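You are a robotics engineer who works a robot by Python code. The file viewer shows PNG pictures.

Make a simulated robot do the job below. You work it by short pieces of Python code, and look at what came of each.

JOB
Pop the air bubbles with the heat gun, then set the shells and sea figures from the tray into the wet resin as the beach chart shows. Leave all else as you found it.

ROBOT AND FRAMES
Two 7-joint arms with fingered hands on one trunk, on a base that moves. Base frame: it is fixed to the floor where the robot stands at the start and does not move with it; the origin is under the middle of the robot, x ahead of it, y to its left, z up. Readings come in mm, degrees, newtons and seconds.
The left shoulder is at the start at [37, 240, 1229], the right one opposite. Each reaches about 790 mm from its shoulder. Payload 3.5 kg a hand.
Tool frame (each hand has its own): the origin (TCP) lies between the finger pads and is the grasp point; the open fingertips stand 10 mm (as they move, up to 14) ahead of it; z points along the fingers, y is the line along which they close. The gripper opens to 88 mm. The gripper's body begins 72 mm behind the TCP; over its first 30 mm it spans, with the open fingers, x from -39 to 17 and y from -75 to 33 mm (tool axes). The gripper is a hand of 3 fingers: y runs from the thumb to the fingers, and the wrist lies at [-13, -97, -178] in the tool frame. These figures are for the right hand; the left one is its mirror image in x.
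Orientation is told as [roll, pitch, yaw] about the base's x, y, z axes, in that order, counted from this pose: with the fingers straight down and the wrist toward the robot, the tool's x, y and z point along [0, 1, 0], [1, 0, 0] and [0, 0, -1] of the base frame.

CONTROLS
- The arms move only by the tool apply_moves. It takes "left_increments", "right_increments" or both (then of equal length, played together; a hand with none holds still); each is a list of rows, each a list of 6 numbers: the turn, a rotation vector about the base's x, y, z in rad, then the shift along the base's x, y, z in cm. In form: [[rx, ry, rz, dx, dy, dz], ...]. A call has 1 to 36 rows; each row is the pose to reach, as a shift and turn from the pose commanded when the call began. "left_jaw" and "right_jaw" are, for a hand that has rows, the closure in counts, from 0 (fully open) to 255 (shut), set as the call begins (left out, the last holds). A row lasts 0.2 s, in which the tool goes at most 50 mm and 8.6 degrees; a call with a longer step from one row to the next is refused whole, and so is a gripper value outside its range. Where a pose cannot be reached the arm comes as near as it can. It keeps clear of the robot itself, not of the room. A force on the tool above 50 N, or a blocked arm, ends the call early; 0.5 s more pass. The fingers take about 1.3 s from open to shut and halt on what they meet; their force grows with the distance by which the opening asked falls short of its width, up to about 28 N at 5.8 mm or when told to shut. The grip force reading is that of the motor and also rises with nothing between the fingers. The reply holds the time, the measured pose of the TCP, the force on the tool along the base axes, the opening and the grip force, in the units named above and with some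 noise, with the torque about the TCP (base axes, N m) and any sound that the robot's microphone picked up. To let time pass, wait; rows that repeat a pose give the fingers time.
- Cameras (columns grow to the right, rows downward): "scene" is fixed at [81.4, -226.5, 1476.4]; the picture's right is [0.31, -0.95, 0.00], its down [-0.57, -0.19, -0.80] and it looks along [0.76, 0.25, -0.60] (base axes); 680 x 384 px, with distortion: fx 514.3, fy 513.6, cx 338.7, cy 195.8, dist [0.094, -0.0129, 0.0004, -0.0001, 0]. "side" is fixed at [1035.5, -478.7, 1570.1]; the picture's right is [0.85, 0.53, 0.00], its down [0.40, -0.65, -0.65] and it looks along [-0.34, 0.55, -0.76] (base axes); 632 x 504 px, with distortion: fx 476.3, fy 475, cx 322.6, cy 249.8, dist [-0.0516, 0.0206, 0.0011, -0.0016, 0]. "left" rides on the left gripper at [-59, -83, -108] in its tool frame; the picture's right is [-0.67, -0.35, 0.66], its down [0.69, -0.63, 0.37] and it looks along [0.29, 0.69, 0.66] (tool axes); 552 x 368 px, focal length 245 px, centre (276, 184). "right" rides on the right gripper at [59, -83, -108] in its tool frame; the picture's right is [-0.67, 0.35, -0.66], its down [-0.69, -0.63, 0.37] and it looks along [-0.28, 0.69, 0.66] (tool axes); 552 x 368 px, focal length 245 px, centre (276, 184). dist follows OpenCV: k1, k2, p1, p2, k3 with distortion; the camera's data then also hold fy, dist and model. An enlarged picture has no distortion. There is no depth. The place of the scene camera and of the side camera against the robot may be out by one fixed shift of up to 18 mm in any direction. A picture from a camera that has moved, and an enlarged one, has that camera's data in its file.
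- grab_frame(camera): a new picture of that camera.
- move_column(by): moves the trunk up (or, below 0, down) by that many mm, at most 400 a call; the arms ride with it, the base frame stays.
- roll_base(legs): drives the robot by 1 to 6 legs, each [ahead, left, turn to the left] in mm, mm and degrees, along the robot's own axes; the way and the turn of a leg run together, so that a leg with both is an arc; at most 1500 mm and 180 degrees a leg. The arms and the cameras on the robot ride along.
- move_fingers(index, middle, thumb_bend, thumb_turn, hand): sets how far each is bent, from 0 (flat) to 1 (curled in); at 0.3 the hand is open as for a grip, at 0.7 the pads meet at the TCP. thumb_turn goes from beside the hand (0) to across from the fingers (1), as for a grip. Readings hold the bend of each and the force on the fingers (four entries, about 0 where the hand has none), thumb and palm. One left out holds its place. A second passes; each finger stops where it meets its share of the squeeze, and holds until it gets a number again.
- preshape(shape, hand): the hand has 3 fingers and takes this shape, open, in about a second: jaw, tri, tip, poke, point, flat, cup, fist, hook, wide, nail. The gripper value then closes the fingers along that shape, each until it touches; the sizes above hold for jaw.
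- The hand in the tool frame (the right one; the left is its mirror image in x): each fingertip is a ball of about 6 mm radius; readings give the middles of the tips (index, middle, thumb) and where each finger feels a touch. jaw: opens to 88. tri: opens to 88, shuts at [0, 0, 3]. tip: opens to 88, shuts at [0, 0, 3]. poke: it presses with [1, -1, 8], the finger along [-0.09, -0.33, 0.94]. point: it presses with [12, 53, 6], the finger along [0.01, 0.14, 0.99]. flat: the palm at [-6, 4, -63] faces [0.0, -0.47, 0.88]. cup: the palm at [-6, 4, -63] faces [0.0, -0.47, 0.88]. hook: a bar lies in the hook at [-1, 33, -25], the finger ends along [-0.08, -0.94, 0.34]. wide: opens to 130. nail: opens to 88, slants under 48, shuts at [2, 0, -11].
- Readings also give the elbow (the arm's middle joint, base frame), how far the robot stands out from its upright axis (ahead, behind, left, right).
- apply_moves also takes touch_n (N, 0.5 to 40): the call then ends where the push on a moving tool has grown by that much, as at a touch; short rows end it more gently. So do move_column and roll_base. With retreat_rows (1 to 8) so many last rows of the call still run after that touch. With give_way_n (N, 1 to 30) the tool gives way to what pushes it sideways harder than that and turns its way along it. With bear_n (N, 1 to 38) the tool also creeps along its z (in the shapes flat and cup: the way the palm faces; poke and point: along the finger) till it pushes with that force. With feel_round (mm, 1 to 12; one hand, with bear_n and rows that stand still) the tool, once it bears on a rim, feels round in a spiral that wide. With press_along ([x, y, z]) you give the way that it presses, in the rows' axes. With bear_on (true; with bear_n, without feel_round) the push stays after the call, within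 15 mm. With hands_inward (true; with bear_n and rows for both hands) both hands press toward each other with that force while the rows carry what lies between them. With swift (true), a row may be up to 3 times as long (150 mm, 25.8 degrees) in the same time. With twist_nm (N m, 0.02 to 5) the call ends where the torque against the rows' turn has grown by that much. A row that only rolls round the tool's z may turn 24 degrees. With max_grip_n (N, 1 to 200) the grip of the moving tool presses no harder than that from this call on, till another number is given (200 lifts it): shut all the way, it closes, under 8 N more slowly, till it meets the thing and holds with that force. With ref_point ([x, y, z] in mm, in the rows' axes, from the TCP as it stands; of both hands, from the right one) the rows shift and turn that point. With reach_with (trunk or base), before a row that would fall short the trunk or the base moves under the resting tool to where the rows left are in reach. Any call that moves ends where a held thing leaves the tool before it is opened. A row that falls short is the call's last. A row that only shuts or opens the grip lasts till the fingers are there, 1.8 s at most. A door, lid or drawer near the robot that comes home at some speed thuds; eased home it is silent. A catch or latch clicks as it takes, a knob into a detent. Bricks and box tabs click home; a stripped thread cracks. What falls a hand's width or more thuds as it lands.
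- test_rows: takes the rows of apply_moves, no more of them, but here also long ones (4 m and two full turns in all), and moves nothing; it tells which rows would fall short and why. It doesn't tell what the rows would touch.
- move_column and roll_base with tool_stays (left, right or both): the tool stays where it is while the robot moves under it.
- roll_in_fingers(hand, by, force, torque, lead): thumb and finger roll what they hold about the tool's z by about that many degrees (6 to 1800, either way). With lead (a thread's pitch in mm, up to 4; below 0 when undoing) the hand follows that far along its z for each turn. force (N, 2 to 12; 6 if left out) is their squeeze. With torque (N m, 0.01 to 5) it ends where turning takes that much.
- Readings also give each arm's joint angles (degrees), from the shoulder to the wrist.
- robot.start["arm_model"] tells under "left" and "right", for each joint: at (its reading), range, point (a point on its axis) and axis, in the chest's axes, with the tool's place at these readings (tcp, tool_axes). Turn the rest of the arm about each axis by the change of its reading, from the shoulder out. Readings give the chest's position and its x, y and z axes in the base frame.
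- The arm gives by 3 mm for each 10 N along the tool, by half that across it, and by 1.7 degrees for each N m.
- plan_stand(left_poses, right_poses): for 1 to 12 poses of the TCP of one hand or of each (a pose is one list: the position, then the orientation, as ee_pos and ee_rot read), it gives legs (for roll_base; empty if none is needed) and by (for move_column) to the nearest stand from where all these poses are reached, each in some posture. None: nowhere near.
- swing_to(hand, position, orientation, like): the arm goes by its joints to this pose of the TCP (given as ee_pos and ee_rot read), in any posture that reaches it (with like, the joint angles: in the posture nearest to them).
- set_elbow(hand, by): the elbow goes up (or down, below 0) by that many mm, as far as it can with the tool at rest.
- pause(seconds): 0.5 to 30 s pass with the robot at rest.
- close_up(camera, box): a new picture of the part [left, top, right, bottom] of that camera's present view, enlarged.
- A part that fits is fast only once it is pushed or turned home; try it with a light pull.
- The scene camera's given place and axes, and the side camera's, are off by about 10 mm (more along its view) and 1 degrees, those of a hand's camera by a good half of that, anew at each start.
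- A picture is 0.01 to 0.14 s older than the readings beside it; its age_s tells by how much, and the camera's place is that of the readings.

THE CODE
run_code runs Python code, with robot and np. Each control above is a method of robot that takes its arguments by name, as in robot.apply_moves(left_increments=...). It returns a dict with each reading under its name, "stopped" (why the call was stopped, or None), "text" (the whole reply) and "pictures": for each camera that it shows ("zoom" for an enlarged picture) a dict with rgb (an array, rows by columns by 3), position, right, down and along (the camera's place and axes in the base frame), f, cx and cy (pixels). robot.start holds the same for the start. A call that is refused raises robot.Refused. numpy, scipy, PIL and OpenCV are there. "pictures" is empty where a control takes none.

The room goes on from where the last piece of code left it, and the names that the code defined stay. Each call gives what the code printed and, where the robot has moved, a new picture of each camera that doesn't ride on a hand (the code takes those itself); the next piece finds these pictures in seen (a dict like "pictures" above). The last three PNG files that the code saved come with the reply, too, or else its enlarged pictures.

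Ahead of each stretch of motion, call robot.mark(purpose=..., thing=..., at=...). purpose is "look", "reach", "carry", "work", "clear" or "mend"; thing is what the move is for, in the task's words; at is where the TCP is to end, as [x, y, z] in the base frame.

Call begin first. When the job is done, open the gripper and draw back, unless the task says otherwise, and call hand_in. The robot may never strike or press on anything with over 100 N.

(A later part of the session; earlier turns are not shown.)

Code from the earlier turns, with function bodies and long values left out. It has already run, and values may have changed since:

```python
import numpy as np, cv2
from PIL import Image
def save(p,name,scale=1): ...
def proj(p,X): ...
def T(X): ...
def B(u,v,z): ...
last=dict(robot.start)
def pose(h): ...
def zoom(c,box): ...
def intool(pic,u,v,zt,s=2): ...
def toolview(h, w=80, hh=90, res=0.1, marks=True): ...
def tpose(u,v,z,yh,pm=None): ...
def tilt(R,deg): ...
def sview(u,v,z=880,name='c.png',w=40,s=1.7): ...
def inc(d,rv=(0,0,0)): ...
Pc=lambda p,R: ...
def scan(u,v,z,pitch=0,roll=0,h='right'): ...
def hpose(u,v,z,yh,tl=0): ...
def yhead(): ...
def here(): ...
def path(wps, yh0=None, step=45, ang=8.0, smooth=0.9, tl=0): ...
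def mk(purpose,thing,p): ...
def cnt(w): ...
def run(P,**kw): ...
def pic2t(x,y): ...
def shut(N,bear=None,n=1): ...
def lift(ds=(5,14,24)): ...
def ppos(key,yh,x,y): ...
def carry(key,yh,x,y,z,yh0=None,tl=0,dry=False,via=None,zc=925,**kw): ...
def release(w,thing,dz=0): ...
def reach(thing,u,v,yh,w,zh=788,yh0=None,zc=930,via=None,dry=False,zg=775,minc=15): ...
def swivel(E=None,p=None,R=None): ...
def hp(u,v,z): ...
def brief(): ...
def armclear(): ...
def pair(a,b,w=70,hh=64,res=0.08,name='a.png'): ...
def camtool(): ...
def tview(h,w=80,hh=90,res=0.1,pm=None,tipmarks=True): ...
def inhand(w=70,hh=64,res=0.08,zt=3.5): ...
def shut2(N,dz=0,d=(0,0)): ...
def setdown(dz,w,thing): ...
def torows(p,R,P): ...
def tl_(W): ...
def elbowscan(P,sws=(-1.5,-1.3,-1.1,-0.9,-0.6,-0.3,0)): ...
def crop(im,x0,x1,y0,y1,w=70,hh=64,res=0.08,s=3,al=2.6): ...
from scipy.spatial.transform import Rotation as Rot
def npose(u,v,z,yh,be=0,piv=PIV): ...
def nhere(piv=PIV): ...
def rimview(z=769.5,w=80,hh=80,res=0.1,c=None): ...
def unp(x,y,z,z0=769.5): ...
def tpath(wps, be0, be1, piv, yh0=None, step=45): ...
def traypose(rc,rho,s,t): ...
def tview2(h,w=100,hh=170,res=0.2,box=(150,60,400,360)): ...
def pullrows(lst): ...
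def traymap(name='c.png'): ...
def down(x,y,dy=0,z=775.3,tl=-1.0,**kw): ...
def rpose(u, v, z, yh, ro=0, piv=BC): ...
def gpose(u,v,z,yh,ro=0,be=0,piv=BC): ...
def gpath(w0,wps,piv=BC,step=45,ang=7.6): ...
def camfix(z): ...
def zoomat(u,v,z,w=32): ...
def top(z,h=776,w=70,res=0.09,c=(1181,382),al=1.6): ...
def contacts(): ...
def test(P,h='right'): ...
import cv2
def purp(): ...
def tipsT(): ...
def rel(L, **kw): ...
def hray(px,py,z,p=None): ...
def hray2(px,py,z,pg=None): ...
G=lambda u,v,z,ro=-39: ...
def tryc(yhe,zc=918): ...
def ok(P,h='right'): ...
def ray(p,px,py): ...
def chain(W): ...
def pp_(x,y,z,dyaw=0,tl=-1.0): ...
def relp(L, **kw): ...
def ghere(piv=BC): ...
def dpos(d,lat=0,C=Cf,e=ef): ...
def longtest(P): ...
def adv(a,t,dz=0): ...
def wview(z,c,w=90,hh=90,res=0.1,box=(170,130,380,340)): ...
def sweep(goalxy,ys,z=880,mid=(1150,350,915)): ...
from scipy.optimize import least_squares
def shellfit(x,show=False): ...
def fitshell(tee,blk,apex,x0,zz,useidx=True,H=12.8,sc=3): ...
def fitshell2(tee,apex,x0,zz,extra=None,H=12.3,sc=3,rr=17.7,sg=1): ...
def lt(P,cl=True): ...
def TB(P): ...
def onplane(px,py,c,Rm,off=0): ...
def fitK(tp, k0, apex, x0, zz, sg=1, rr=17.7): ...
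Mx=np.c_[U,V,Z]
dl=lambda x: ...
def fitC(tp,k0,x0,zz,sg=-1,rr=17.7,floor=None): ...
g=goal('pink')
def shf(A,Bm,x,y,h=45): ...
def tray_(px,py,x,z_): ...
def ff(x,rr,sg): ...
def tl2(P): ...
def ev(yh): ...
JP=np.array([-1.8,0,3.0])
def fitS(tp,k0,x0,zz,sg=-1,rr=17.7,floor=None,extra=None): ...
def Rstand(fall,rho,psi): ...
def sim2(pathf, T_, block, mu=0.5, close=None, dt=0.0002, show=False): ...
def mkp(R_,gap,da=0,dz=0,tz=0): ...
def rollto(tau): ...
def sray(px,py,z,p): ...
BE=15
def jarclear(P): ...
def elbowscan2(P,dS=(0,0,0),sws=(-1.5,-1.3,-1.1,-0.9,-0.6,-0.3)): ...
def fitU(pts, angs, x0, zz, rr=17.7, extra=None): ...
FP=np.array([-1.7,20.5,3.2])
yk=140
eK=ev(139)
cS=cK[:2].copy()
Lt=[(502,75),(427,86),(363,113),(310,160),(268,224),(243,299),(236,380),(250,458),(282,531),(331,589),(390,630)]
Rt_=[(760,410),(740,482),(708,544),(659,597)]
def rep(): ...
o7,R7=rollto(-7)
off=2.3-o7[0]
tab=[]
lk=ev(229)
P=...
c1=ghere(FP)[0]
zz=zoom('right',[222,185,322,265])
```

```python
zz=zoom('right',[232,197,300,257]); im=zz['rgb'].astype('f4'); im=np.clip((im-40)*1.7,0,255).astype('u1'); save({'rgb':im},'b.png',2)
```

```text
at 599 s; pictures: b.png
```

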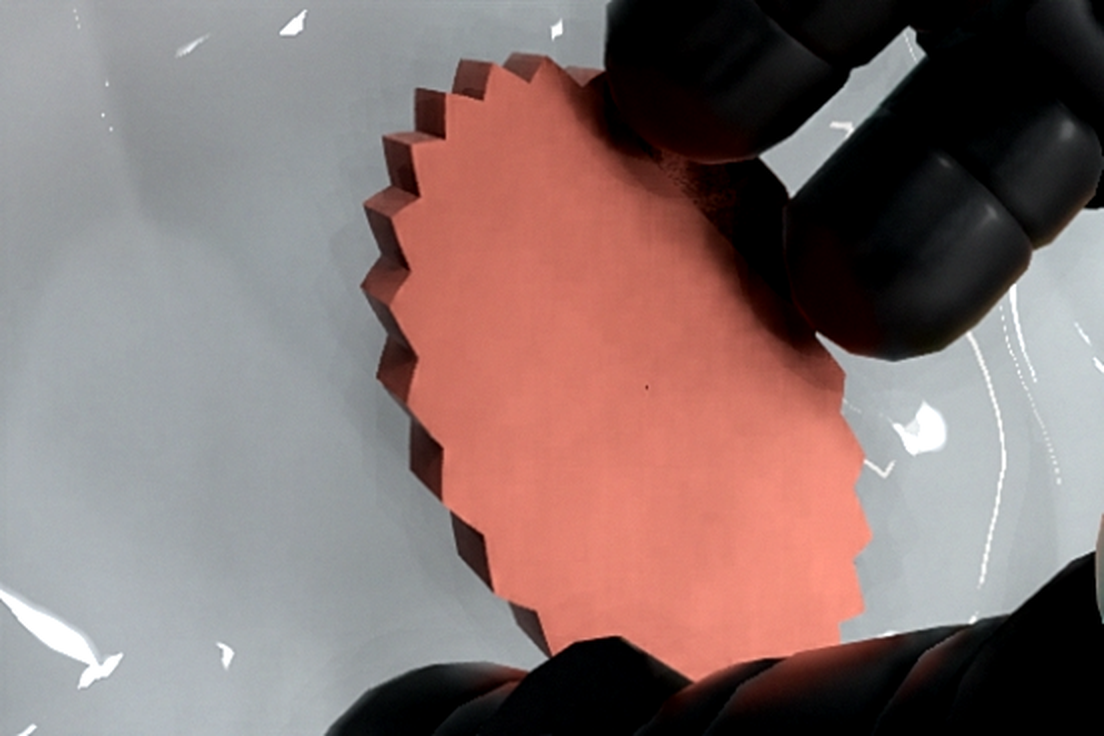

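```python
Lt=[(547,56),(492,63),(446,93),(411,145),(392,218),(389,305),(408,403),(442,501),(494,594)]
Rt_=[(846,375),(865,458),(872,537),(864,611)]
for l0,r0 in ((135,120),(135,105),(120,120),(120,135)):
    cK,RK=fitU(Lt+Rt_,list(-(l0-15*np.arange(9)))+list(r0-15*np.arange(4)),[1312,262,775,-43,-25,0],zz,extra=[((0,0,0),(647,387))]); rep()
    print('  block',[(proj(zz,TB((cK+RK@np.array(m))[None]))[0]*2).round() for m in [(-12.9,6.65,0),(-12.9,-6.65,0),(-20.5,0,0)]])
```

```text
[1308.83  272.08  769.6   -34.08  -19.47   -3.11] rms 5.35
centre a,lat,z 14.3 -3.3 9.6 balls [array([-9.3, -9.1, 10.7]), array([-8. ,  4.7, 10.9]), array([33.7, -8.5,  8. ])] apex z [1303.3  275.   754.4]
touch [-10.9  -9.8   4.5]
  block [array([778., 246.]), array([618., 102.]), array([728.,  78.])]
[1307.    276.76  763.12  -29.36  -14.31   -0.94] rms 10.67
centre a,lat,z 18.8 -5.6 3.1 balls [array([ -5.5, -10.9,  15.6]), array([-3.1,  2.8, 15.2]), array([ 37.4, -13.8,  16.7])] apex z [1300.3  280.3  748.5]
touch [ -6.7 -11.9   9.3]
  block [array([785., 199.]), array([617.,  80.]), array([730.,  38.])]
[1307.    276.76  763.12  -44.83  -14.05    2.87] rms 10.67
centre a,lat,z 18.8 -5.6 3.1 balls [array([ -2.5, -11.9,  15.6]), array([-3.7,  1.9, 15.2]), array([39.7, -3.7, 16.7])] apex z [1302.   282.6  748.5]
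touch [ -3.4 -13.2   9.3]
  block [array([815., 256.]), array([668.,  95.]), array([792.,  94.])]
[1308.83  272.08  769.6   -50.    -19.58    2.24] rms 5.35
centre a,lat,z 14.3 -3.3 9.6 balls [array([ -6.6, -11.2,  10.7]), array([-8.9,  2.5, 10.9]), array([34.7,  0.5,  8. ])] apex z [1305.2  277.2  754.3]
touch [ -8.  -12.3   4.5]
  block [array([807., 307.]), array([667., 125.]), array([787., 142.])]
at 599 s; pictures: none, as the robot has not moved
```

```python
for l0,r0 in ((135,135),(150,120),(150,135)):
    cK,RK=fitU(Lt+Rt_,list(-(l0-15*np.arange(9)))+list(r0-15*np.arange(4)),[1312,262,775,-43,-25,0],zz,extra=[((0,0,0),(647,387))]); rep()
    print('  block',[(proj(zz,TB((cK+RK@np.array(m))[None]))[0]*2).round() for m in [(-12.9,6.65,0),(-12.9,-6.65,0),(-20.5,0,0)]])
```

```text
[1310.71  266.92  777.29  -39.27  -24.61   -3.14] rms 0.34
centre a,lat,z 9.5 -0.6 17.3 balls [array([-15. ,  -7.1,   6.2]), array([-14.9,   6.7,   6.9]), array([27.3, -2.6, -0. ])] apex z [1306.5  269.5  761.5]
touch [-17.1  -7.8   0.1]
  block [array([779., 298.]), array([622., 129.]), array([731., 123.])]
[1310.71  266.92  777.29  -22.97  -22.91   -9.74] rms 0.34
centre a,lat,z 9.5 -0.6 17.3 balls [array([-16.4,  -3. ,   6.2]), array([-12.6,  10.4,   6.9]), array([25.7, -9.6, -0. ])] apex z [1304.9  267.1  761.8]
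touch [-18.5  -3.1   0.1]
  block [array([743., 237.]), array([573., 115.]), array([667.,  65.])]
[1312.57  261.5   785.83  -28.04  -27.89   -9.48] rms 6.0
centre a,lat,z 4.5 2.3 25.8 balls [array([-23.2,   0.1,   2.3]), array([-20.7,  13.7,   3.3]), array([18.7, -2.3, -7.1])] apex z [1308.   261.6  770. ]
touch [-25.8  -0.1  -3.6]
  block [array([751., 289.]), array([580., 138.]), array([675., 106.])]
at 599 s; pictures: none, as the robot has not moved
```

```python
cK,RK=fitU(Lt+Rt_,list(-(135-15*np.arange(9)))+list(135-15*np.arange(4)),[1312,262,775,-43,-25,0],zz,extra=[((0,0,0),(647,387))])
W=[]
for tau,sc in ((24.6,15),(32,14.2),(40,13.4),(48,12.6),(54,12.2)):
    o,Rr=rollto(tau); W.append(o+Rr@[sc,6.2])
W=np.array(W); W=W-W[0]; print(W)
# rows are shifts from the commanded pose, which lies about 0.8 mm deeper than the loaded hand
r=rel([(*(a*eK),z+0.5) for a,z in W[1:]]); contacts(); c1=ghere(FP)[0]; print((c1[:2]-cS)@eK,(c1[:2]-cS)@lk,c1[2]-760)
zz=zoom('right',[228,185,318,262]); im=np.clip((zz['rgb'].astype('f4')-25)*1.6,0,255).astype('u1'); save({'rgb':im},'b.png',2)
zs=sview(1310,265,772,'c.png',w=26,s=1.5)
```

```text
[1310.71  266.92  777.29  -39.27  -24.61   -3.14] rms 0.34
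[[ 0.    0.  ]
 [ 1.17 -0.99]
 [ 2.43 -2.2 ]
 [ 3.6  -3.35]
 [ 4.55 -4.38]]
at [1307.5  262.4  784.1] 140.2 {'wrist_force': [-1.3, 1.1, 3.4], 'width': 30.6, 'grasp_force': 0.1, 'finger forces': [0.8, 4.0, 0.1, 0.0, 0.0, 0.0], 'fingertips': [[5.8, 21.3, 3.4], [-8.3, 21.1, 3.1], [-0.1, -21.3, 2.6]], 'touch': [[4.4, 17.8, 7.3], [-5.9, 20.1, 8.8], None]}
  elbow (-49, array([1339.,  -39., 1014.]), 468)
0 [-1.4 -3.5  3.9] world 4.3 -1.7 -2.9
30.340976243322665 1.5650172677409393 15.142127705929738
at 600 s; pictures: scene, side, b.png, c.png
```

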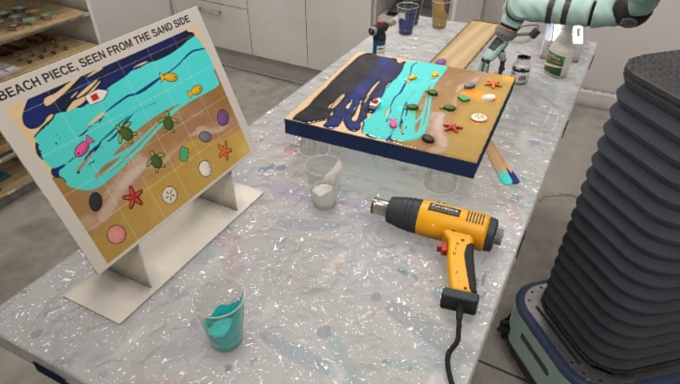

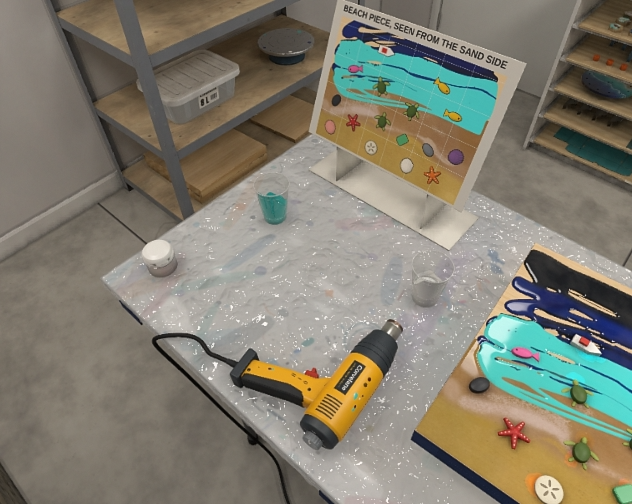

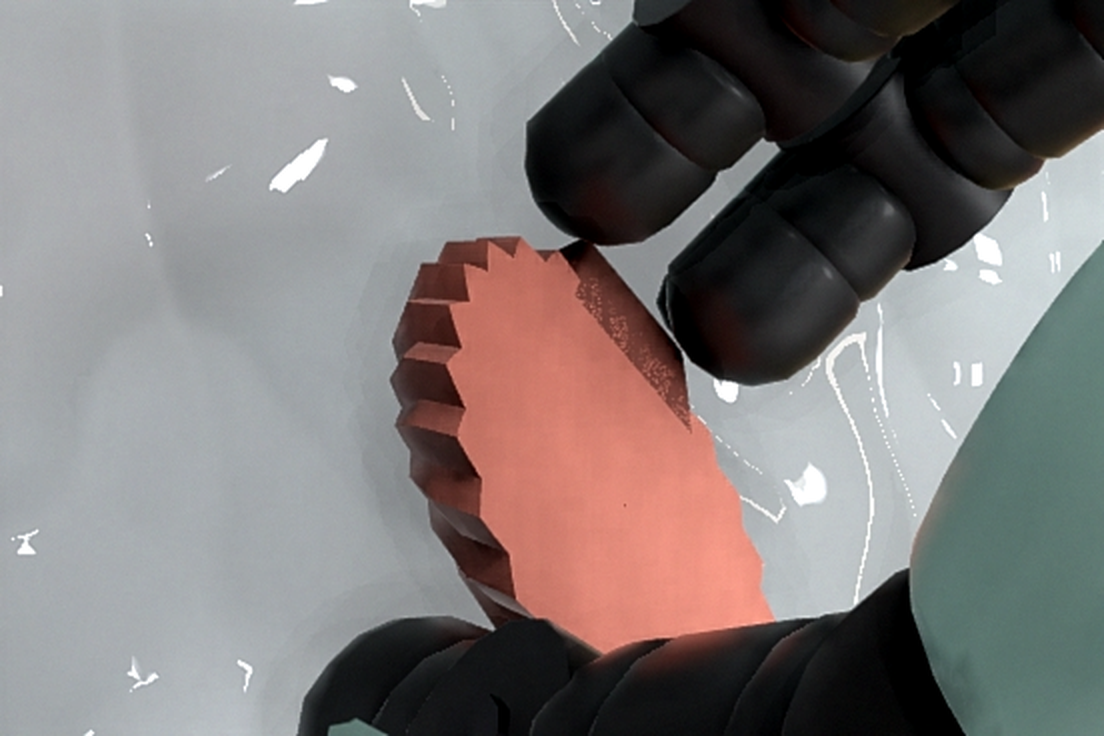

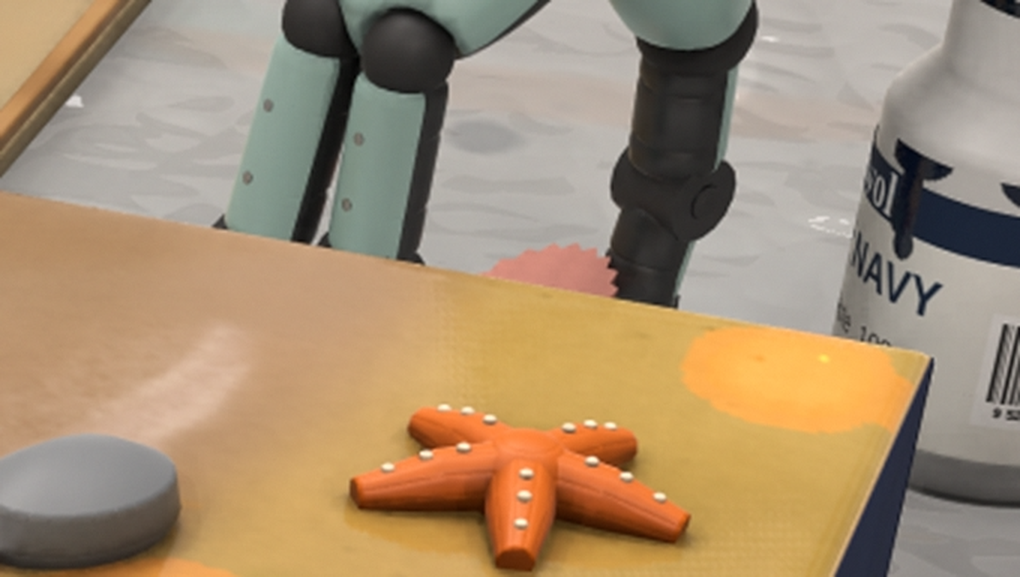

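```python
Lt=[(557,251),(521,238),(488,240),(464,263),(450,304),(447,362),(457,437),(479,519)]
Rt_=[(711,432),(738,495),(763,562)]
cK,RK=fitU(Lt+Rt_,list(-(150-15*np.arange(8)))+list(150-15*np.arange(3)),[1312,262,775,-43,-30,0],zz,extra=[((0,0,0),(625,505)),((-12.9,-6.65,0),(577,291)),((-12.9,6.65,0),(692,432))]); rep()
p,R=pose('right'); print('middle touch',((T(p+R@np.array(last['right_touch'][1]))-cK)@RK).round(1),'block edge z',(cK+RK@[-20.5,0,-4.5]).round(1),(cK+RK@[-20.5,0,0]).round(1))
```

```text
[1313.43  266.3   780.64  -35.77  -34.25   -9.63] rms 0.7
centre a,lat,z 7.0 -1.9 20.6 balls [array([-23. ,  -9.7,   7.4]), array([-22.1,   4. ,   9.2]), array([17.9, -5.7, -5.7])] apex z [1310.4  266.   764.4]
touch [-21.7  -8.3   2.8]
middle touch [-23.8   2.2   3.5] block edge z [1301.3  274.1  765.4] [1299.7  276.2  769.1]
at 600 s; pictures: none, as the robot has not moved
```

```python
r=robot.grab_frame(camera='right'); print({k:v for k,v in r.items() if k.startswith('right_') or k=='t'})
zz=zoom('right',[232,200,300,262]); im=np.clip((zz['rgb'].astype('f4')-10)*1.5,0,255).astype('u1'); save({'rgb':im},'b.png',2)
```

```text
{}
at 600 s; pictures: b.png
```

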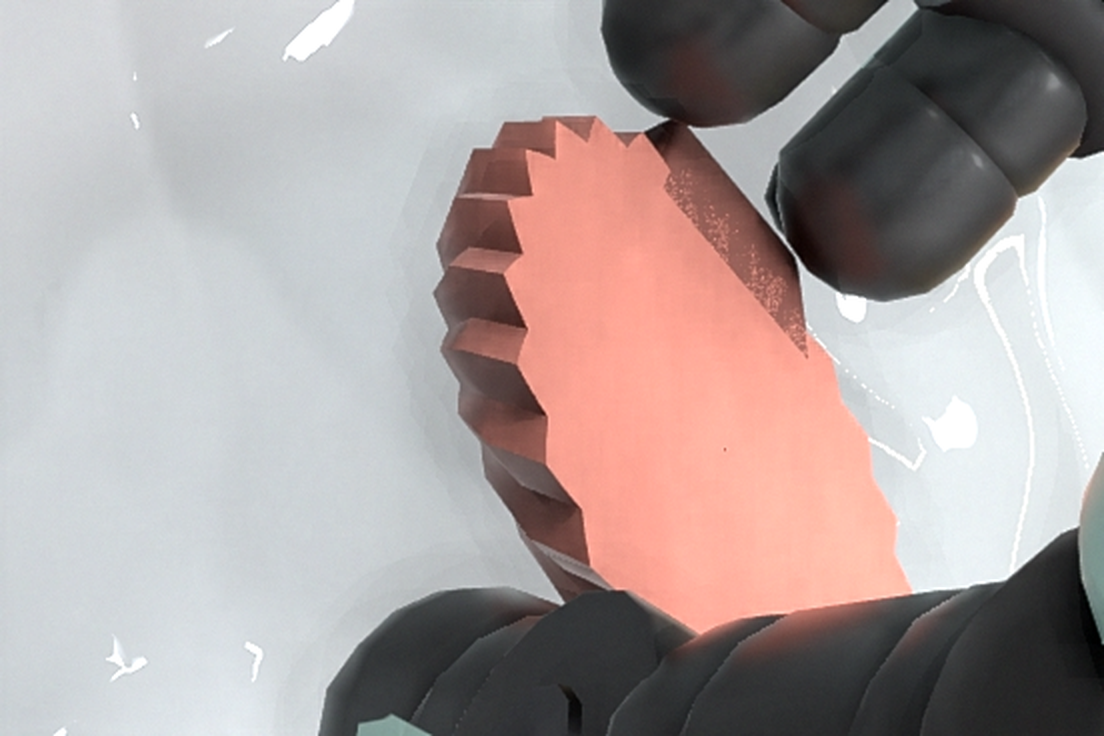

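```python
Lt=[(642,132),(597,117),(556,120),(526,151),(507,202),(503,274),(517,363),(545,462),(589,565)]
Rt_=[(834,360),(866,436),(897,522)]
cK,RK=fitU(Lt+Rt_,list(-(150-15*np.arange(9)))+list(150-15*np.arange(3)),[1312,262,775,-43,-30,0],zz,extra=[((0,0,0),(725,449)),((-12.9,-6.65,0),(664,188)),((-12.9,6.65,0),(808,359))]); rep()
print('block edge z',(cK+RK@[-20.5,0,-4.5]).round(1),(cK+RK@[-20.5,0,0]).round(1))
zs=sview(1318,262,790,'c.png',w=14,s=1.5); im=np.array(Image.open('c.png')).copy()
a=np.radians(np.arange(-60,61,15)); m=cK+np.c_[17.7*np.cos(a),17.7*np.sin(a),0*a]@RK.T
for x,y in proj(zs,TB(m))*1.5: cv2.circle(im,(int(x),int(y)),4,(0,0,255),-1)
p,R=pose('right'); x,y=proj(zs,(p+R@np.array([0.6,-22.3,2.5]))[None])[0]*1.5; cv2.circle(im,(int(x),int(y)),5,(255,0,0),-1)
Image.fromarray(im).save('c.png')
```

```text
[1313.42  266.63  780.11  -36.01  -34.34   -9.31] rms 0.62
centre a,lat,z 7.3 -2.2 20.1 balls [array([-22.4, -10.1,   7.8]), array([-21.7,   3.7,   9.5]), array([18.3, -6. , -5.4])] apex z [1310.4  266.3  763.9]
touch [-21.2  -8.7   3.1]
block edge z [1301.3  274.5  764.9] [1299.7  276.6  768.5]
at 600 s; pictures: c.png
```

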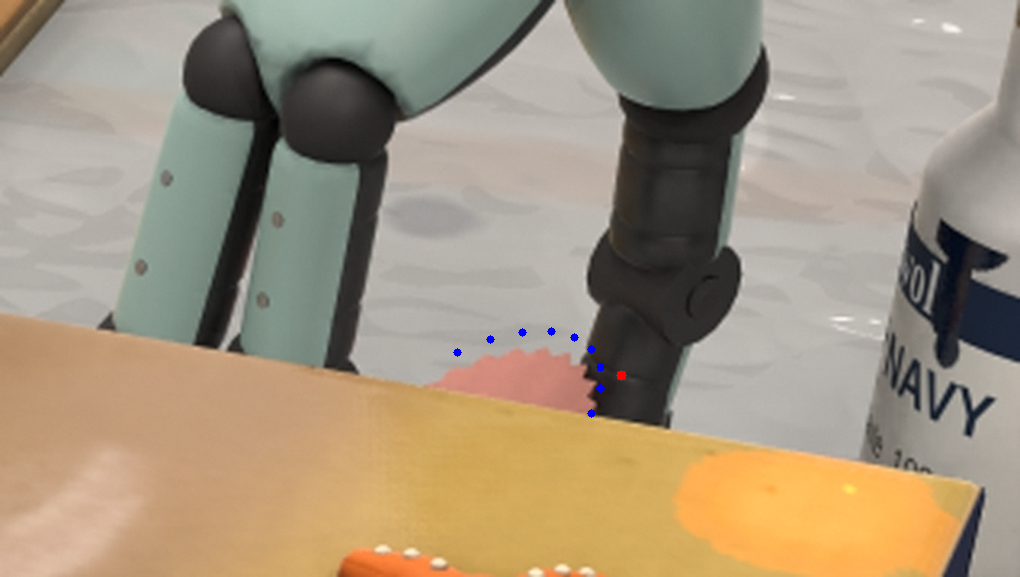

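```python
r=rel([(*(-l*lk),z) for l,z in ((1,0.3),(2.2,0.6),(3.2,0.8),(3.5,0.8))],right_jaw=255,max_grip_n=1.6); contacts(); print(tipsT(),ghere(JP))
zz=zoom('right',[215,170,335,280]); save(zz,'b.png',2)
zs=sview(1310,265,780,'c.png',w=22,s=1.5)
```

```text
at [1312.   265.1  781.4] 140.0 {'wrist_force': [0.4, 0.6, 0.0], 'width': 8.4, 'grasp_force': 0.2, 'finger forces': [0.3, 0.3, 0.0, 0.1, 0.6, 0.0], 'fingertips': [[5.3, 7.9, 4.4], [-10.0, 6.5, 4.3], [0.3, -16.0, 1.6]], 'touch': [None, [-9.1, 0.8, 4.9], [-1.7, -9.7, 2.4]]}
  elbow (-51, array([1339.,  -37., 1022.]), 472)
2 [-2.   6.3  0.8] world -3.2 5.3 -2.4
[array([1303.2,  268.3,  774.5]), array([1314. ,  279.1,  774.9]), array([1323.5,  257.8,  783.5])] (array([1313.3 ,  269.04,  777.9 ]), np.float64(15.199999999999996), np.float64(0.0))
at 601 s; pictures: scene, side, b.png, c.png
```

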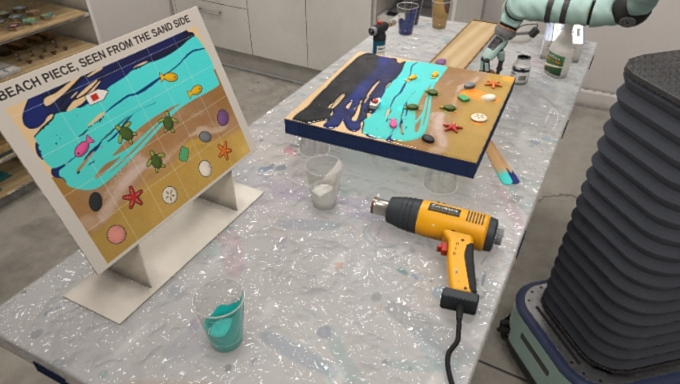

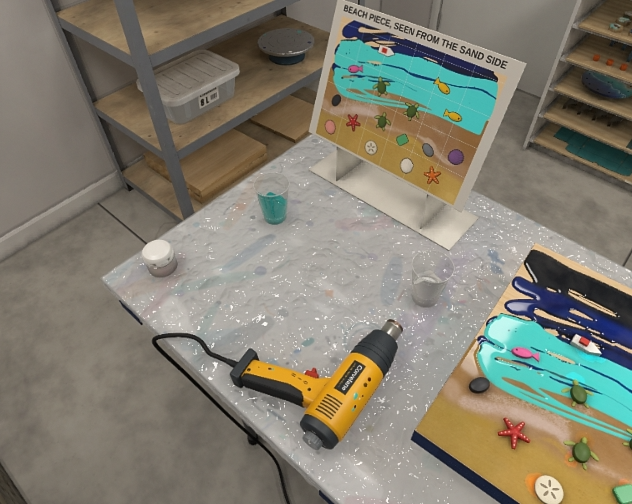

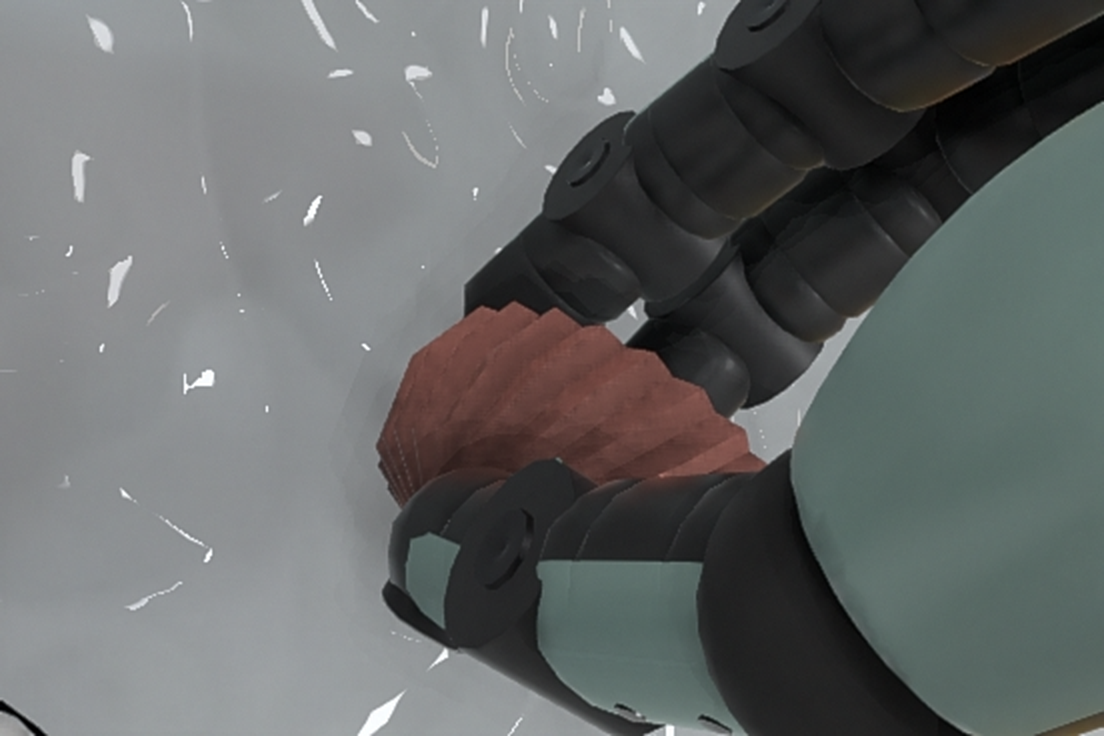

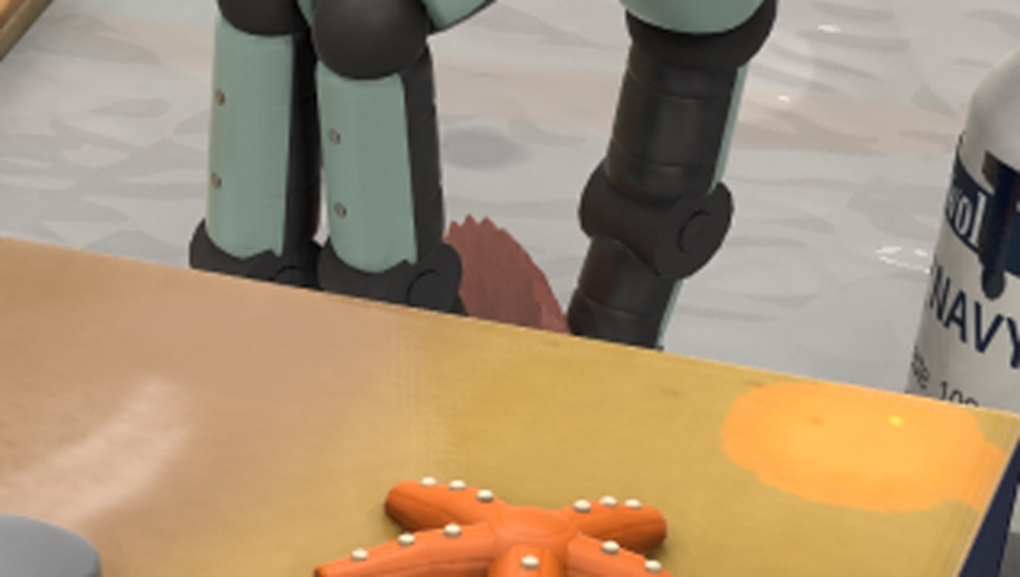

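```python
zz=zoom('right',[238,208,312,258]); im=np.clip((zz['rgb'].astype('f4')-20)*2.0,0,255).astype('u1'); save({'rgb':im},'b.png',2)
```

```text
at 601 s; pictures: b.png
```

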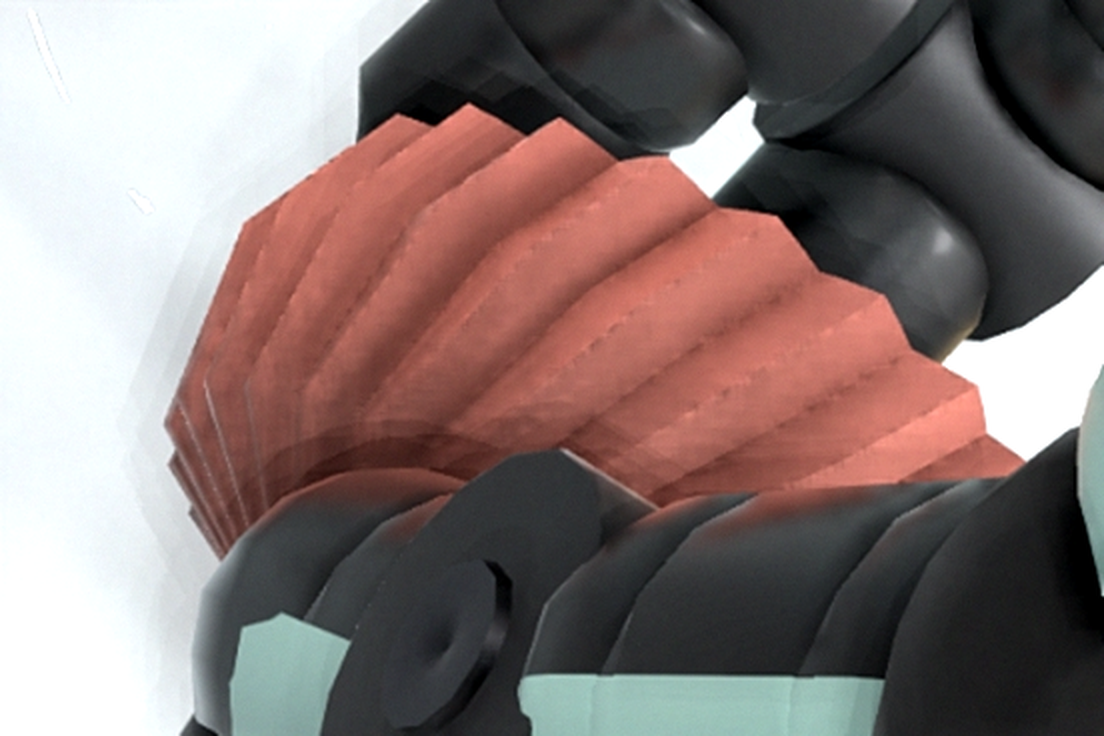

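```python
tp=np.array([(397,113),(469,102),(560,117),(667,156),(778,217),(884,296),(978,389)],float)/2
def fitH(tp,a0,x0,zz,floor=None,balls=True,step=15):
    # teeth at a0, a0-step, ... degrees from the fan on the index side
    def pm(x):
        return x[:3],Rot.from_rotvec(x[3:6]).as_matrix()@x0[1]
    a=np.radians(a0-step*np.arange(len(tp))); sg=np.sign((x0[1][:,1])@(Mx.T@pose('right')[1][:,0])); m=np.c_[17.7*np.cos(a),sg*17.7*np.sin(a),0*a]
    tt=tipsT()
    def f(x):
        c,Rm=pm(x); ex=[]
        if floor is not None: ex.append(min((c+Rm@np.array(k))[2] for k in [(-20.5,6,0),(-20.5,-6,0),(-20.5,6,8),(-20.5,-6,8)])-floor)
        if balls: ex+=[((tt[i]-c)@Rm[:,2]+6.2)*0.8 for i in (0,1)]
        return np.r_[(proj(zz,TB(c+m@Rm.T))-tp).ravel(),ex]
    s=least_squares(f,np.r_[x0[0],0,0,0]); c,Rm=pm(s.x); n=Rm[:,2]
    dn=-np.array([0,0,1.])+n*n[2]; dn/=np.linalg.norm(dn); fall=np.degrees(np.arctan2(-n[1],-n[0])); xs=np.r_[ev(fall+90),0]
    p,R=pose('right')
    print('centre',c.round(1),'tilt %.0f fall %.0f psi %.0f'%(np.degrees(np.arccos(-n[2])),fall%360,np.degrees(np.arctan2(Rm[:,0]@xs,Rm[:,0]@dn))%360),'rms',np.sqrt((s.fun**2).mean()).round(2),'in tool',(R.T@(TB(c[None])[0]-p)).round(1),'balls',[((t-c)@Rm).round(1) for t in tt],'apex px',(proj(zz,TB((c+Rm@[-11,0,12.3])[None]))[0]*2).round())
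    return c,Rm
for a0 in (90,105,75):
    c2,R2=fitH(tp,a0,(np.array([1312,270,780.5]),Rstand(140,85,180)),zz,floor=760)
c2,R2=fitH(tp,90,(np.array([1312,270,780.5]),Rstand(140,85,180)),zz,balls=False)
```

```text
centre [1316.   273.2  780.8] tilt 93 fall 133 psi 175 rms 0.29 in tool [-6.7 -0.2  0. ] balls [array([-5.1, 13.1, -5.5]), array([-5.9, -2.1, -5.9]), array([ 2.3,  5. , 16.5])] apex px [372. 702.]
centre [1316.   273.2  780.9] tilt 93 fall 133 psi 190 rms 0.3 in tool [-6.7 -0.2 -0.1] balls [array([-8.4, 11.3, -5.6]), array([-5.2, -3.6, -6. ]), array([ 0.8,  5.3, 16.4])] apex px [330. 651.]
centre [1316.   273.2  781. ] tilt 93 fall 133 psi 160 rms 0.31 in tool [-6.7 -0.3 -0.1] balls [array([-1.6, 14. , -5.6]), array([-6.3, -0.5, -6. ]), array([ 3.4,  4.2, 16.4])] apex px [425. 752.]
centre [1316.   273.3  780.7] tilt 93 fall 134 psi 176 rms 0.27 in tool [-6.8 -0.1  0.1] balls [array([-4.9, 13.1, -5.4]), array([-5.7, -2.1, -5.8]), array([ 2.4,  5. , 16.5])] apex px [373. 700.]
at 601 s; pictures: none, as the robot has not moved
```

```python
PV=np.array([-1,-1.0,3.2]); c0,be0,ro0=ghere(PV); tg=np.array([1320.7,268.2,775.6]); print(c0)
fs=(0.25,0.62,0.92,1.0)
P=[gpose(*(c0[:2]+(tg-c0)[:2]*min(1,f*1.5)),c0[2]+(tg[2]-c0[2])*f,140-6*f,0,be0*(1-f)+1*f,PV) for f in fs]
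print(jarclear(P)); elbowscan(P)
mk('reach','pink shell',P[-1][0])
r=run(P,right_jaw=cnt(18)); print(tipsT(),armclear())
zz=zoom('right',[225,195,325,275]); im=np.clip((zz['rgb'].astype('f4')-15)*1.7,0,255).astype('u1'); save({'rgb':im},'b.png',2)
```

```text
[1313.56  267.78  777.97]
(13, 3, (-8, -45, -85))
{-86: (1, 'sprayh1', 3), -74: (1, 'sprayh1', 3), -63: (6, 'sprayh1', 3), -52: (15, 'sprayh1', 3), -34: (30, 'sprayh1', 3), -17: (45, 'sprayh1', 3), 0: (50, 'sprayh3', 3)}
t 602.8 stopped None
at [1318.1  263.8  780.7] 134.2 {'wrist_force': [0.2, 0.5, -0.2], 'width': 17.6, 'grasp_force': 0.1, 'finger forces': [0.0, 0.0, 0.1, 0.0, 0.1, 0.0], 'fingertips': [[4.7, 16.0, 4.3], [-10.1, 14.9, 3.6], [-0.9, -15.3, 2.5]], 'touch': [None, [-9.1, 0.8, 4.9], [-1.7, -9.7, 2.4]]}
  elbow (-46, array([1325.,  -68., 1007.]), 476)
[array([1303.4,  275.1,  776.1]), array([1314.8,  284.6,  776.9]), array([1329.2,  256.6,  778.4])] {'spray': 50, 'sprayh1': 18, 'sprayh2': 30, 'sprayh3': 45}
at 603 s; pictures: scene, side, b.png
```

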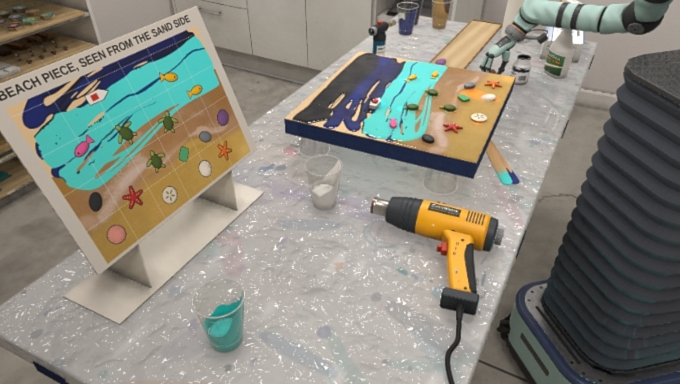

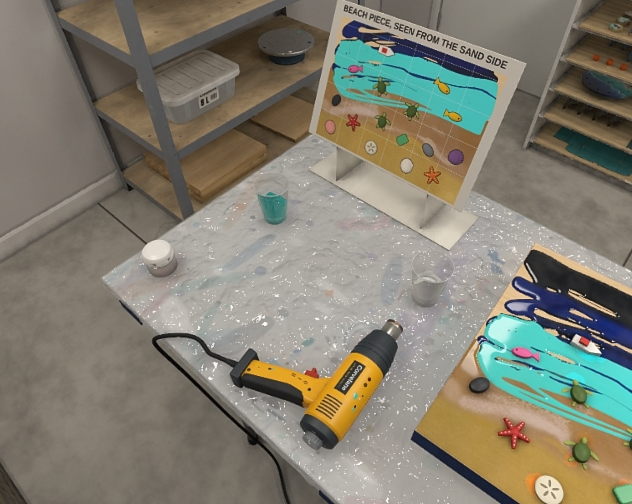

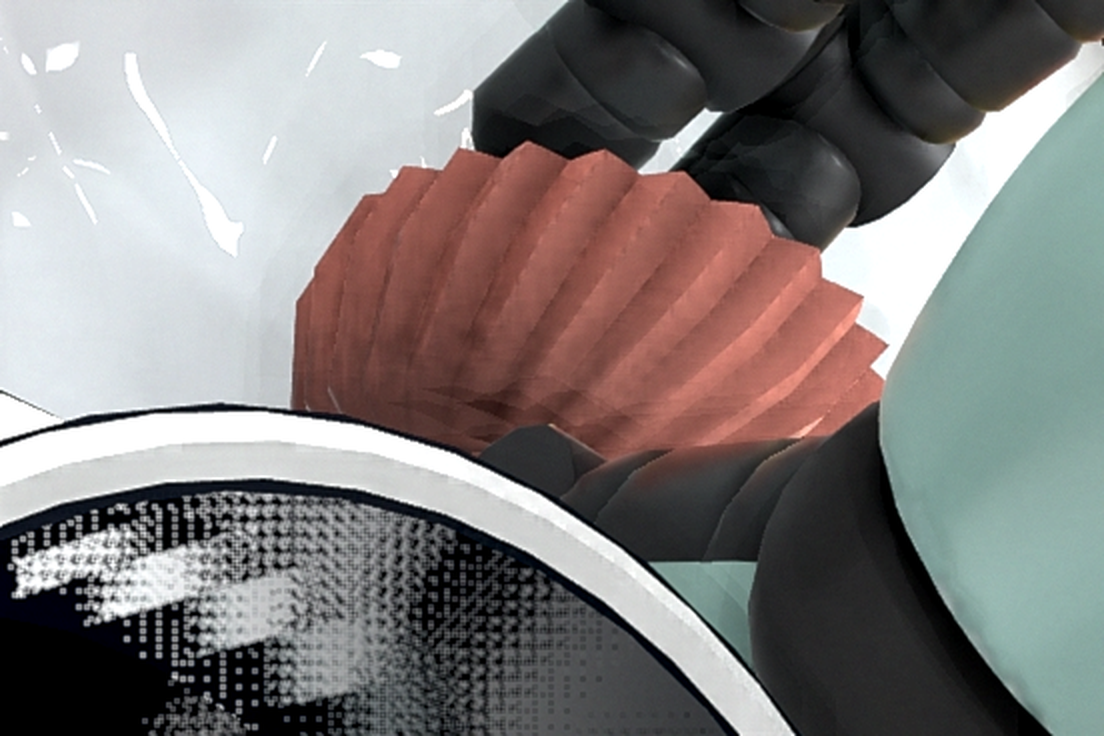

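```python
tp=np.array([(401,167),(457,149),(527,141),(604,149),(684,171),(760,205),(821,248),(864,297),(889,347)],float)/2
for a0 in (105,120):
    c2,R2=fitH(tp,a0,(np.array([1316,273,780.5]),Rstand(133,88,180)),zz,floor=760,balls=False)
```

```text
centre [1319.5  268.9  780.6] tilt 93 fall 139 psi 194 rms 0.39 in tool [-2.6  0.2  0.1] balls [array([ -4.9,   4.7, -16.5]), array([ -0.7,  -9.3, -14. ]), array([-3.6,  2.2, 15.2])] apex px [407. 522.]
centre [1319.5  268.9  780.5] tilt 93 fall 139 psi 209 rms 0.35 in tool [-2.6  0.3  0.2] balls [array([ -5.9,   3.3, -16.5]), array([  1.8,  -9.1, -13.9]), array([-4. ,  1.3, 15.2])] apex px [386. 494.]
at 603 s; pictures: none, as the robot has not moved
```

```python
for a0 in (90,105):
    c2,R2=fitH(tp,a0,(np.array([1316,273,780.5]),Rstand(133,88,180)),zz,balls=False)
zs=sview(1314,270,785,'c.png',w=18,s=1.7)
```

```text
centre [1319.5  269.   780.5] tilt 93 fall 139 psi 179 rms 0.35 in tool [-2.6  0.3  0.2] balls [array([ -3.5,   5.9, -16.4]), array([ -3. ,  -8.8, -13.9]), array([-2.8,  3.1, 15.3])] apex px [437. 548.]
centre [1319.5  269.   780.5] tilt 93 fall 139 psi 194 rms 0.35 in tool [-2.6  0.3  0.2] balls [array([ -4.9,   4.8, -16.4]), array([ -0.6,  -9.2, -13.9]), array([-3.5,  2.3, 15.3])] apex px [407. 522.]
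at 603 s; pictures: c.png
```

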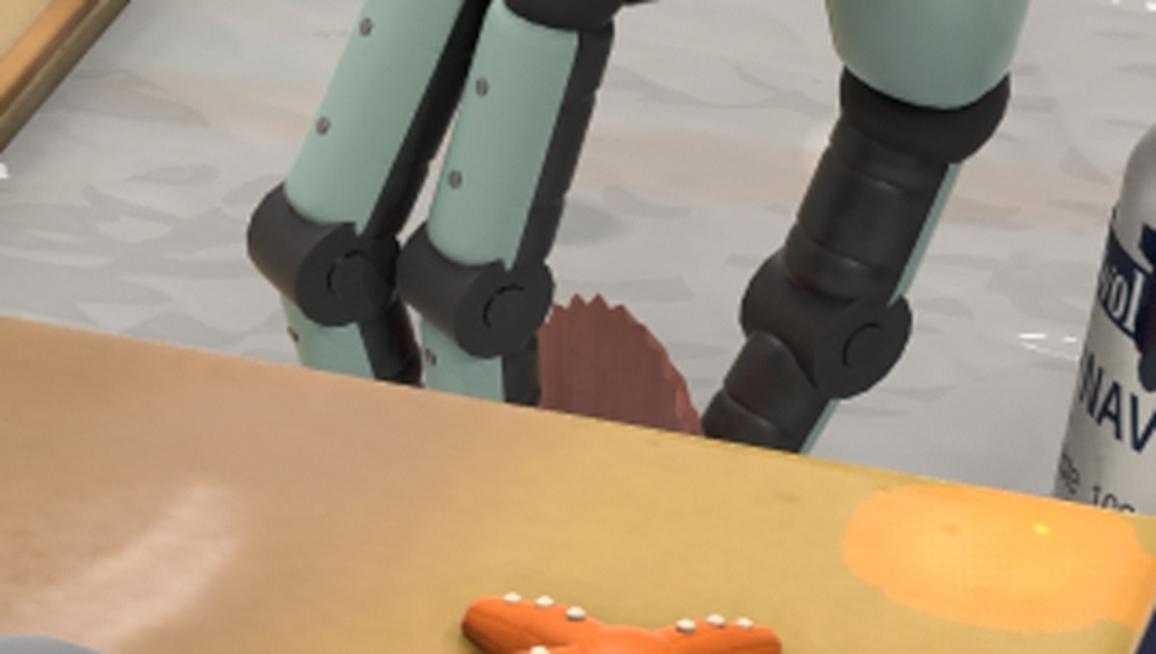

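```python
c0,be0,ro0=ghere(PV); tg=c0[:2]-4.2*ev(139)-1.3*ev(229)
P=[gpose(*(c0[:2]+(tg-c0[:2])*f),c0[2]-1.2*f,134.2+3.5*f,0,be0+2*f,PV) for f in (0.7,1,1,1)]
r=run(P,right_jaw=255,max_grip_n=1.6); contacts(); print(tipsT(),armclear())
zz=zoom('right',[225,195,325,275]); im=np.clip((zz['rgb'].astype('f4')-15)*1.7,0,255).astype('u1'); save({'rgb':im},'b.png',2)
```

```text
t 603.7 stopped None
at [1322.3  263.2  778.2] 137.8 {'wrist_force': [-0.2, -0.3, 0.3], 'width': 6.8, 'grasp_force': 1.9, 'finger forces': [1.1, 0.5, 0.1, 0.0, 1.7, 0.1], 'fingertips': [[5.1, 6.8, 4.1], [-10.2, 9.7, 4.3], [-0.2, -13.9, 2.5]], 'touch': [[5.2, 2.2, 3.4], [-9.6, 3.1, 4.5], [-0.8, -7.1, 3.0]]}
  elbow (-48, array([1332.,  -57., 1013.]), 482)
0 [ 0.1 -4.6 -0.7] world 3.3 -3.1 0.9
2 [-0.6  6.8  0.5] world -4.6 5.0 -0.9
[array([1313.6,  266.9,  773.6]), array([1321.7,  280.2,  773.3]), array([1332.4,  257.1,  776.4])] {'spray': 52, 'sprayh1': 16, 'sprayh2': 28, 'sprayh3': 44}
at 604 s; pictures: scene, side, b.png
```

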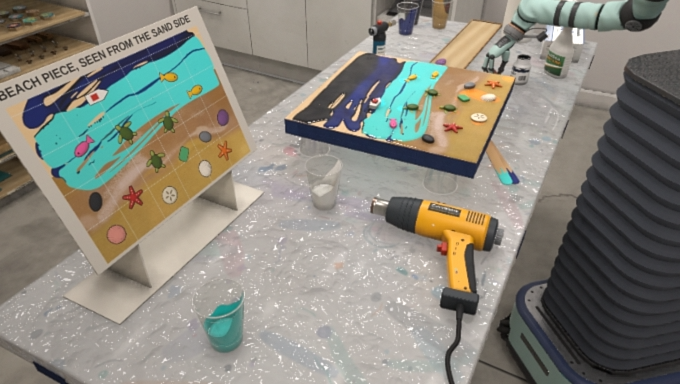

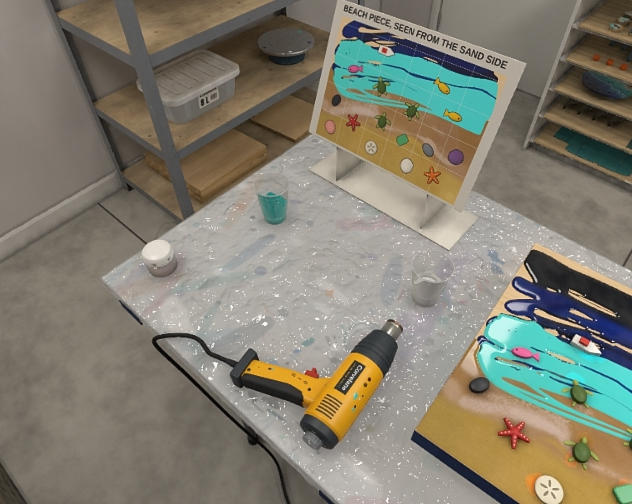

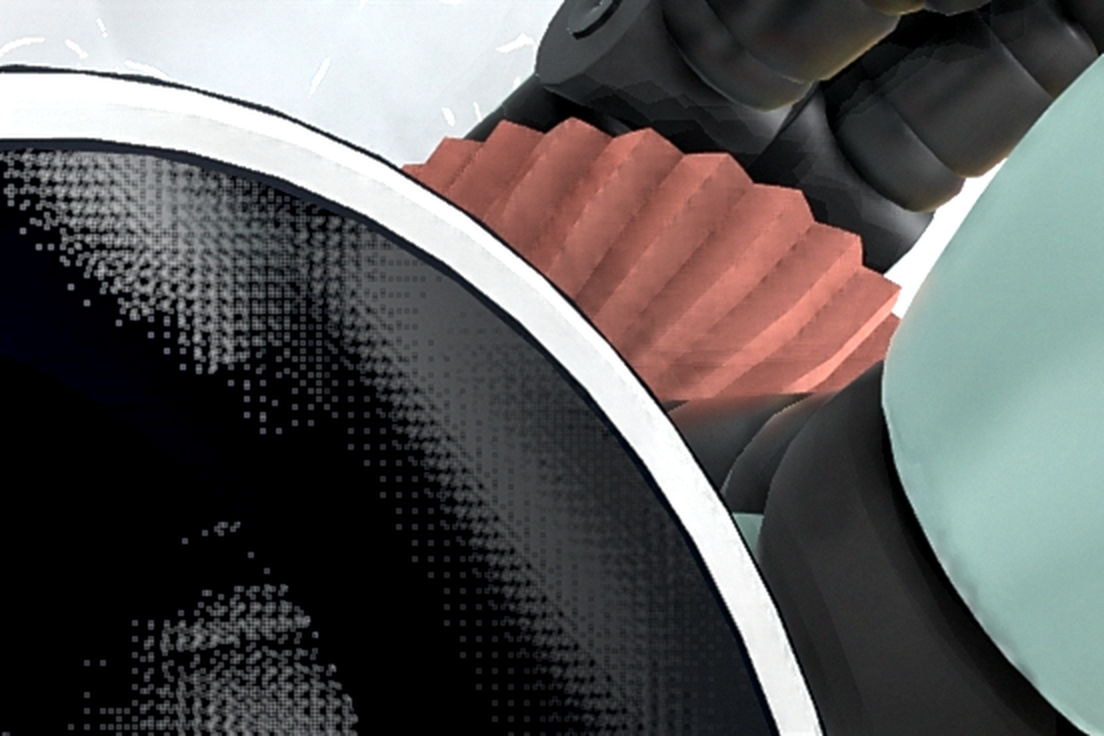

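```python
tp=np.array([(445,137),(502,120),(572,117),(650,128),(728,153),(802,190),(860,236),(901,287)],float)/2
c2,R2=fitH(tp,90,(np.array([1319,269,780.5]),Rstand(139,87,180)),zz,balls=False)
a0=inhand(zt=0)
c0,be0,ro0=ghere(PV)
mk('carry','pink shell',B(g[0],g[1],890))
P=gpath((*c0,137.8,0,be0),[(c0[0]-5,c0[1]+5,800,137,0,6),(1270,310,870,134,0,14),(1185,330,925,130,0,18)],piv=PV,step=46)
print(len(P),jarclear(P)); elbowscan(P)
r=run(P); contacts(); print(armclear())
a1=inhand(zt=0); pair(a0,a1)
zz=zoom('right',[225,195,325,275]); im=np.clip((zz['rgb'].astype('f4')-15)*1.7,0,255).astype('u1'); save({'rgb':im},'b.png',2)
c=here(); zs=sview(c[0],c[1],c[2],'c.png',w=22,s=1.7)
```

```text
centre [1323.9  268.9  780. ] tilt 93 fall 142 psi 181 rms 0.28 in tool [-3.3  0.1 -1.9] balls [array([-6.2,  7.9, -7.2]), array([-6.1, -7.6, -9.1]), array([-4.5,  3.9, 13.7])] apex px [464. 516.]
7 (24, 0, (0, -33, -30))
{-86: (20, 'sprayh1', 0), -74: (14, 'sprayh1', 0), -63: (14, 'sprayh1', 0), -52: (21, 'sprayh1', 0), -34: (38, 'sprayh1', 0), -17: (56, 'sprayh1', 0), 0: (66, 'sprayh3', 0)}
t 606.2 stopped None
at [1182.2  328.1  928.3] 130.3 {'wrist_force': [-0.2, -0.4, 0.6], 'width': 6.6, 'grasp_force': 1.6, 'finger forces': [1.2, 0.5, 0.0, 0.1, 1.7, 0.1], 'fingertips': [[5.1, 6.8, 4.1], [-10.2, 9.7, 4.3], [-0.1, -13.2, 3.0]], 'touch': [[5.7, 3.5, 3.8], [-10.1, 4.3, 4.4], [0.5, -7.7, 2.9]]}
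  elbow (-49, array([1340.,   64., 1057.]), 409)
0 [ 0.6 -3.3 -0.3] world 1.5 -2.7 1.3
2 [ 0.6  5.5 -0.1] world -3.9 3.6 -1.6
{}
at 606 s; pictures: scene, side, a.png, b.png, c.png
```

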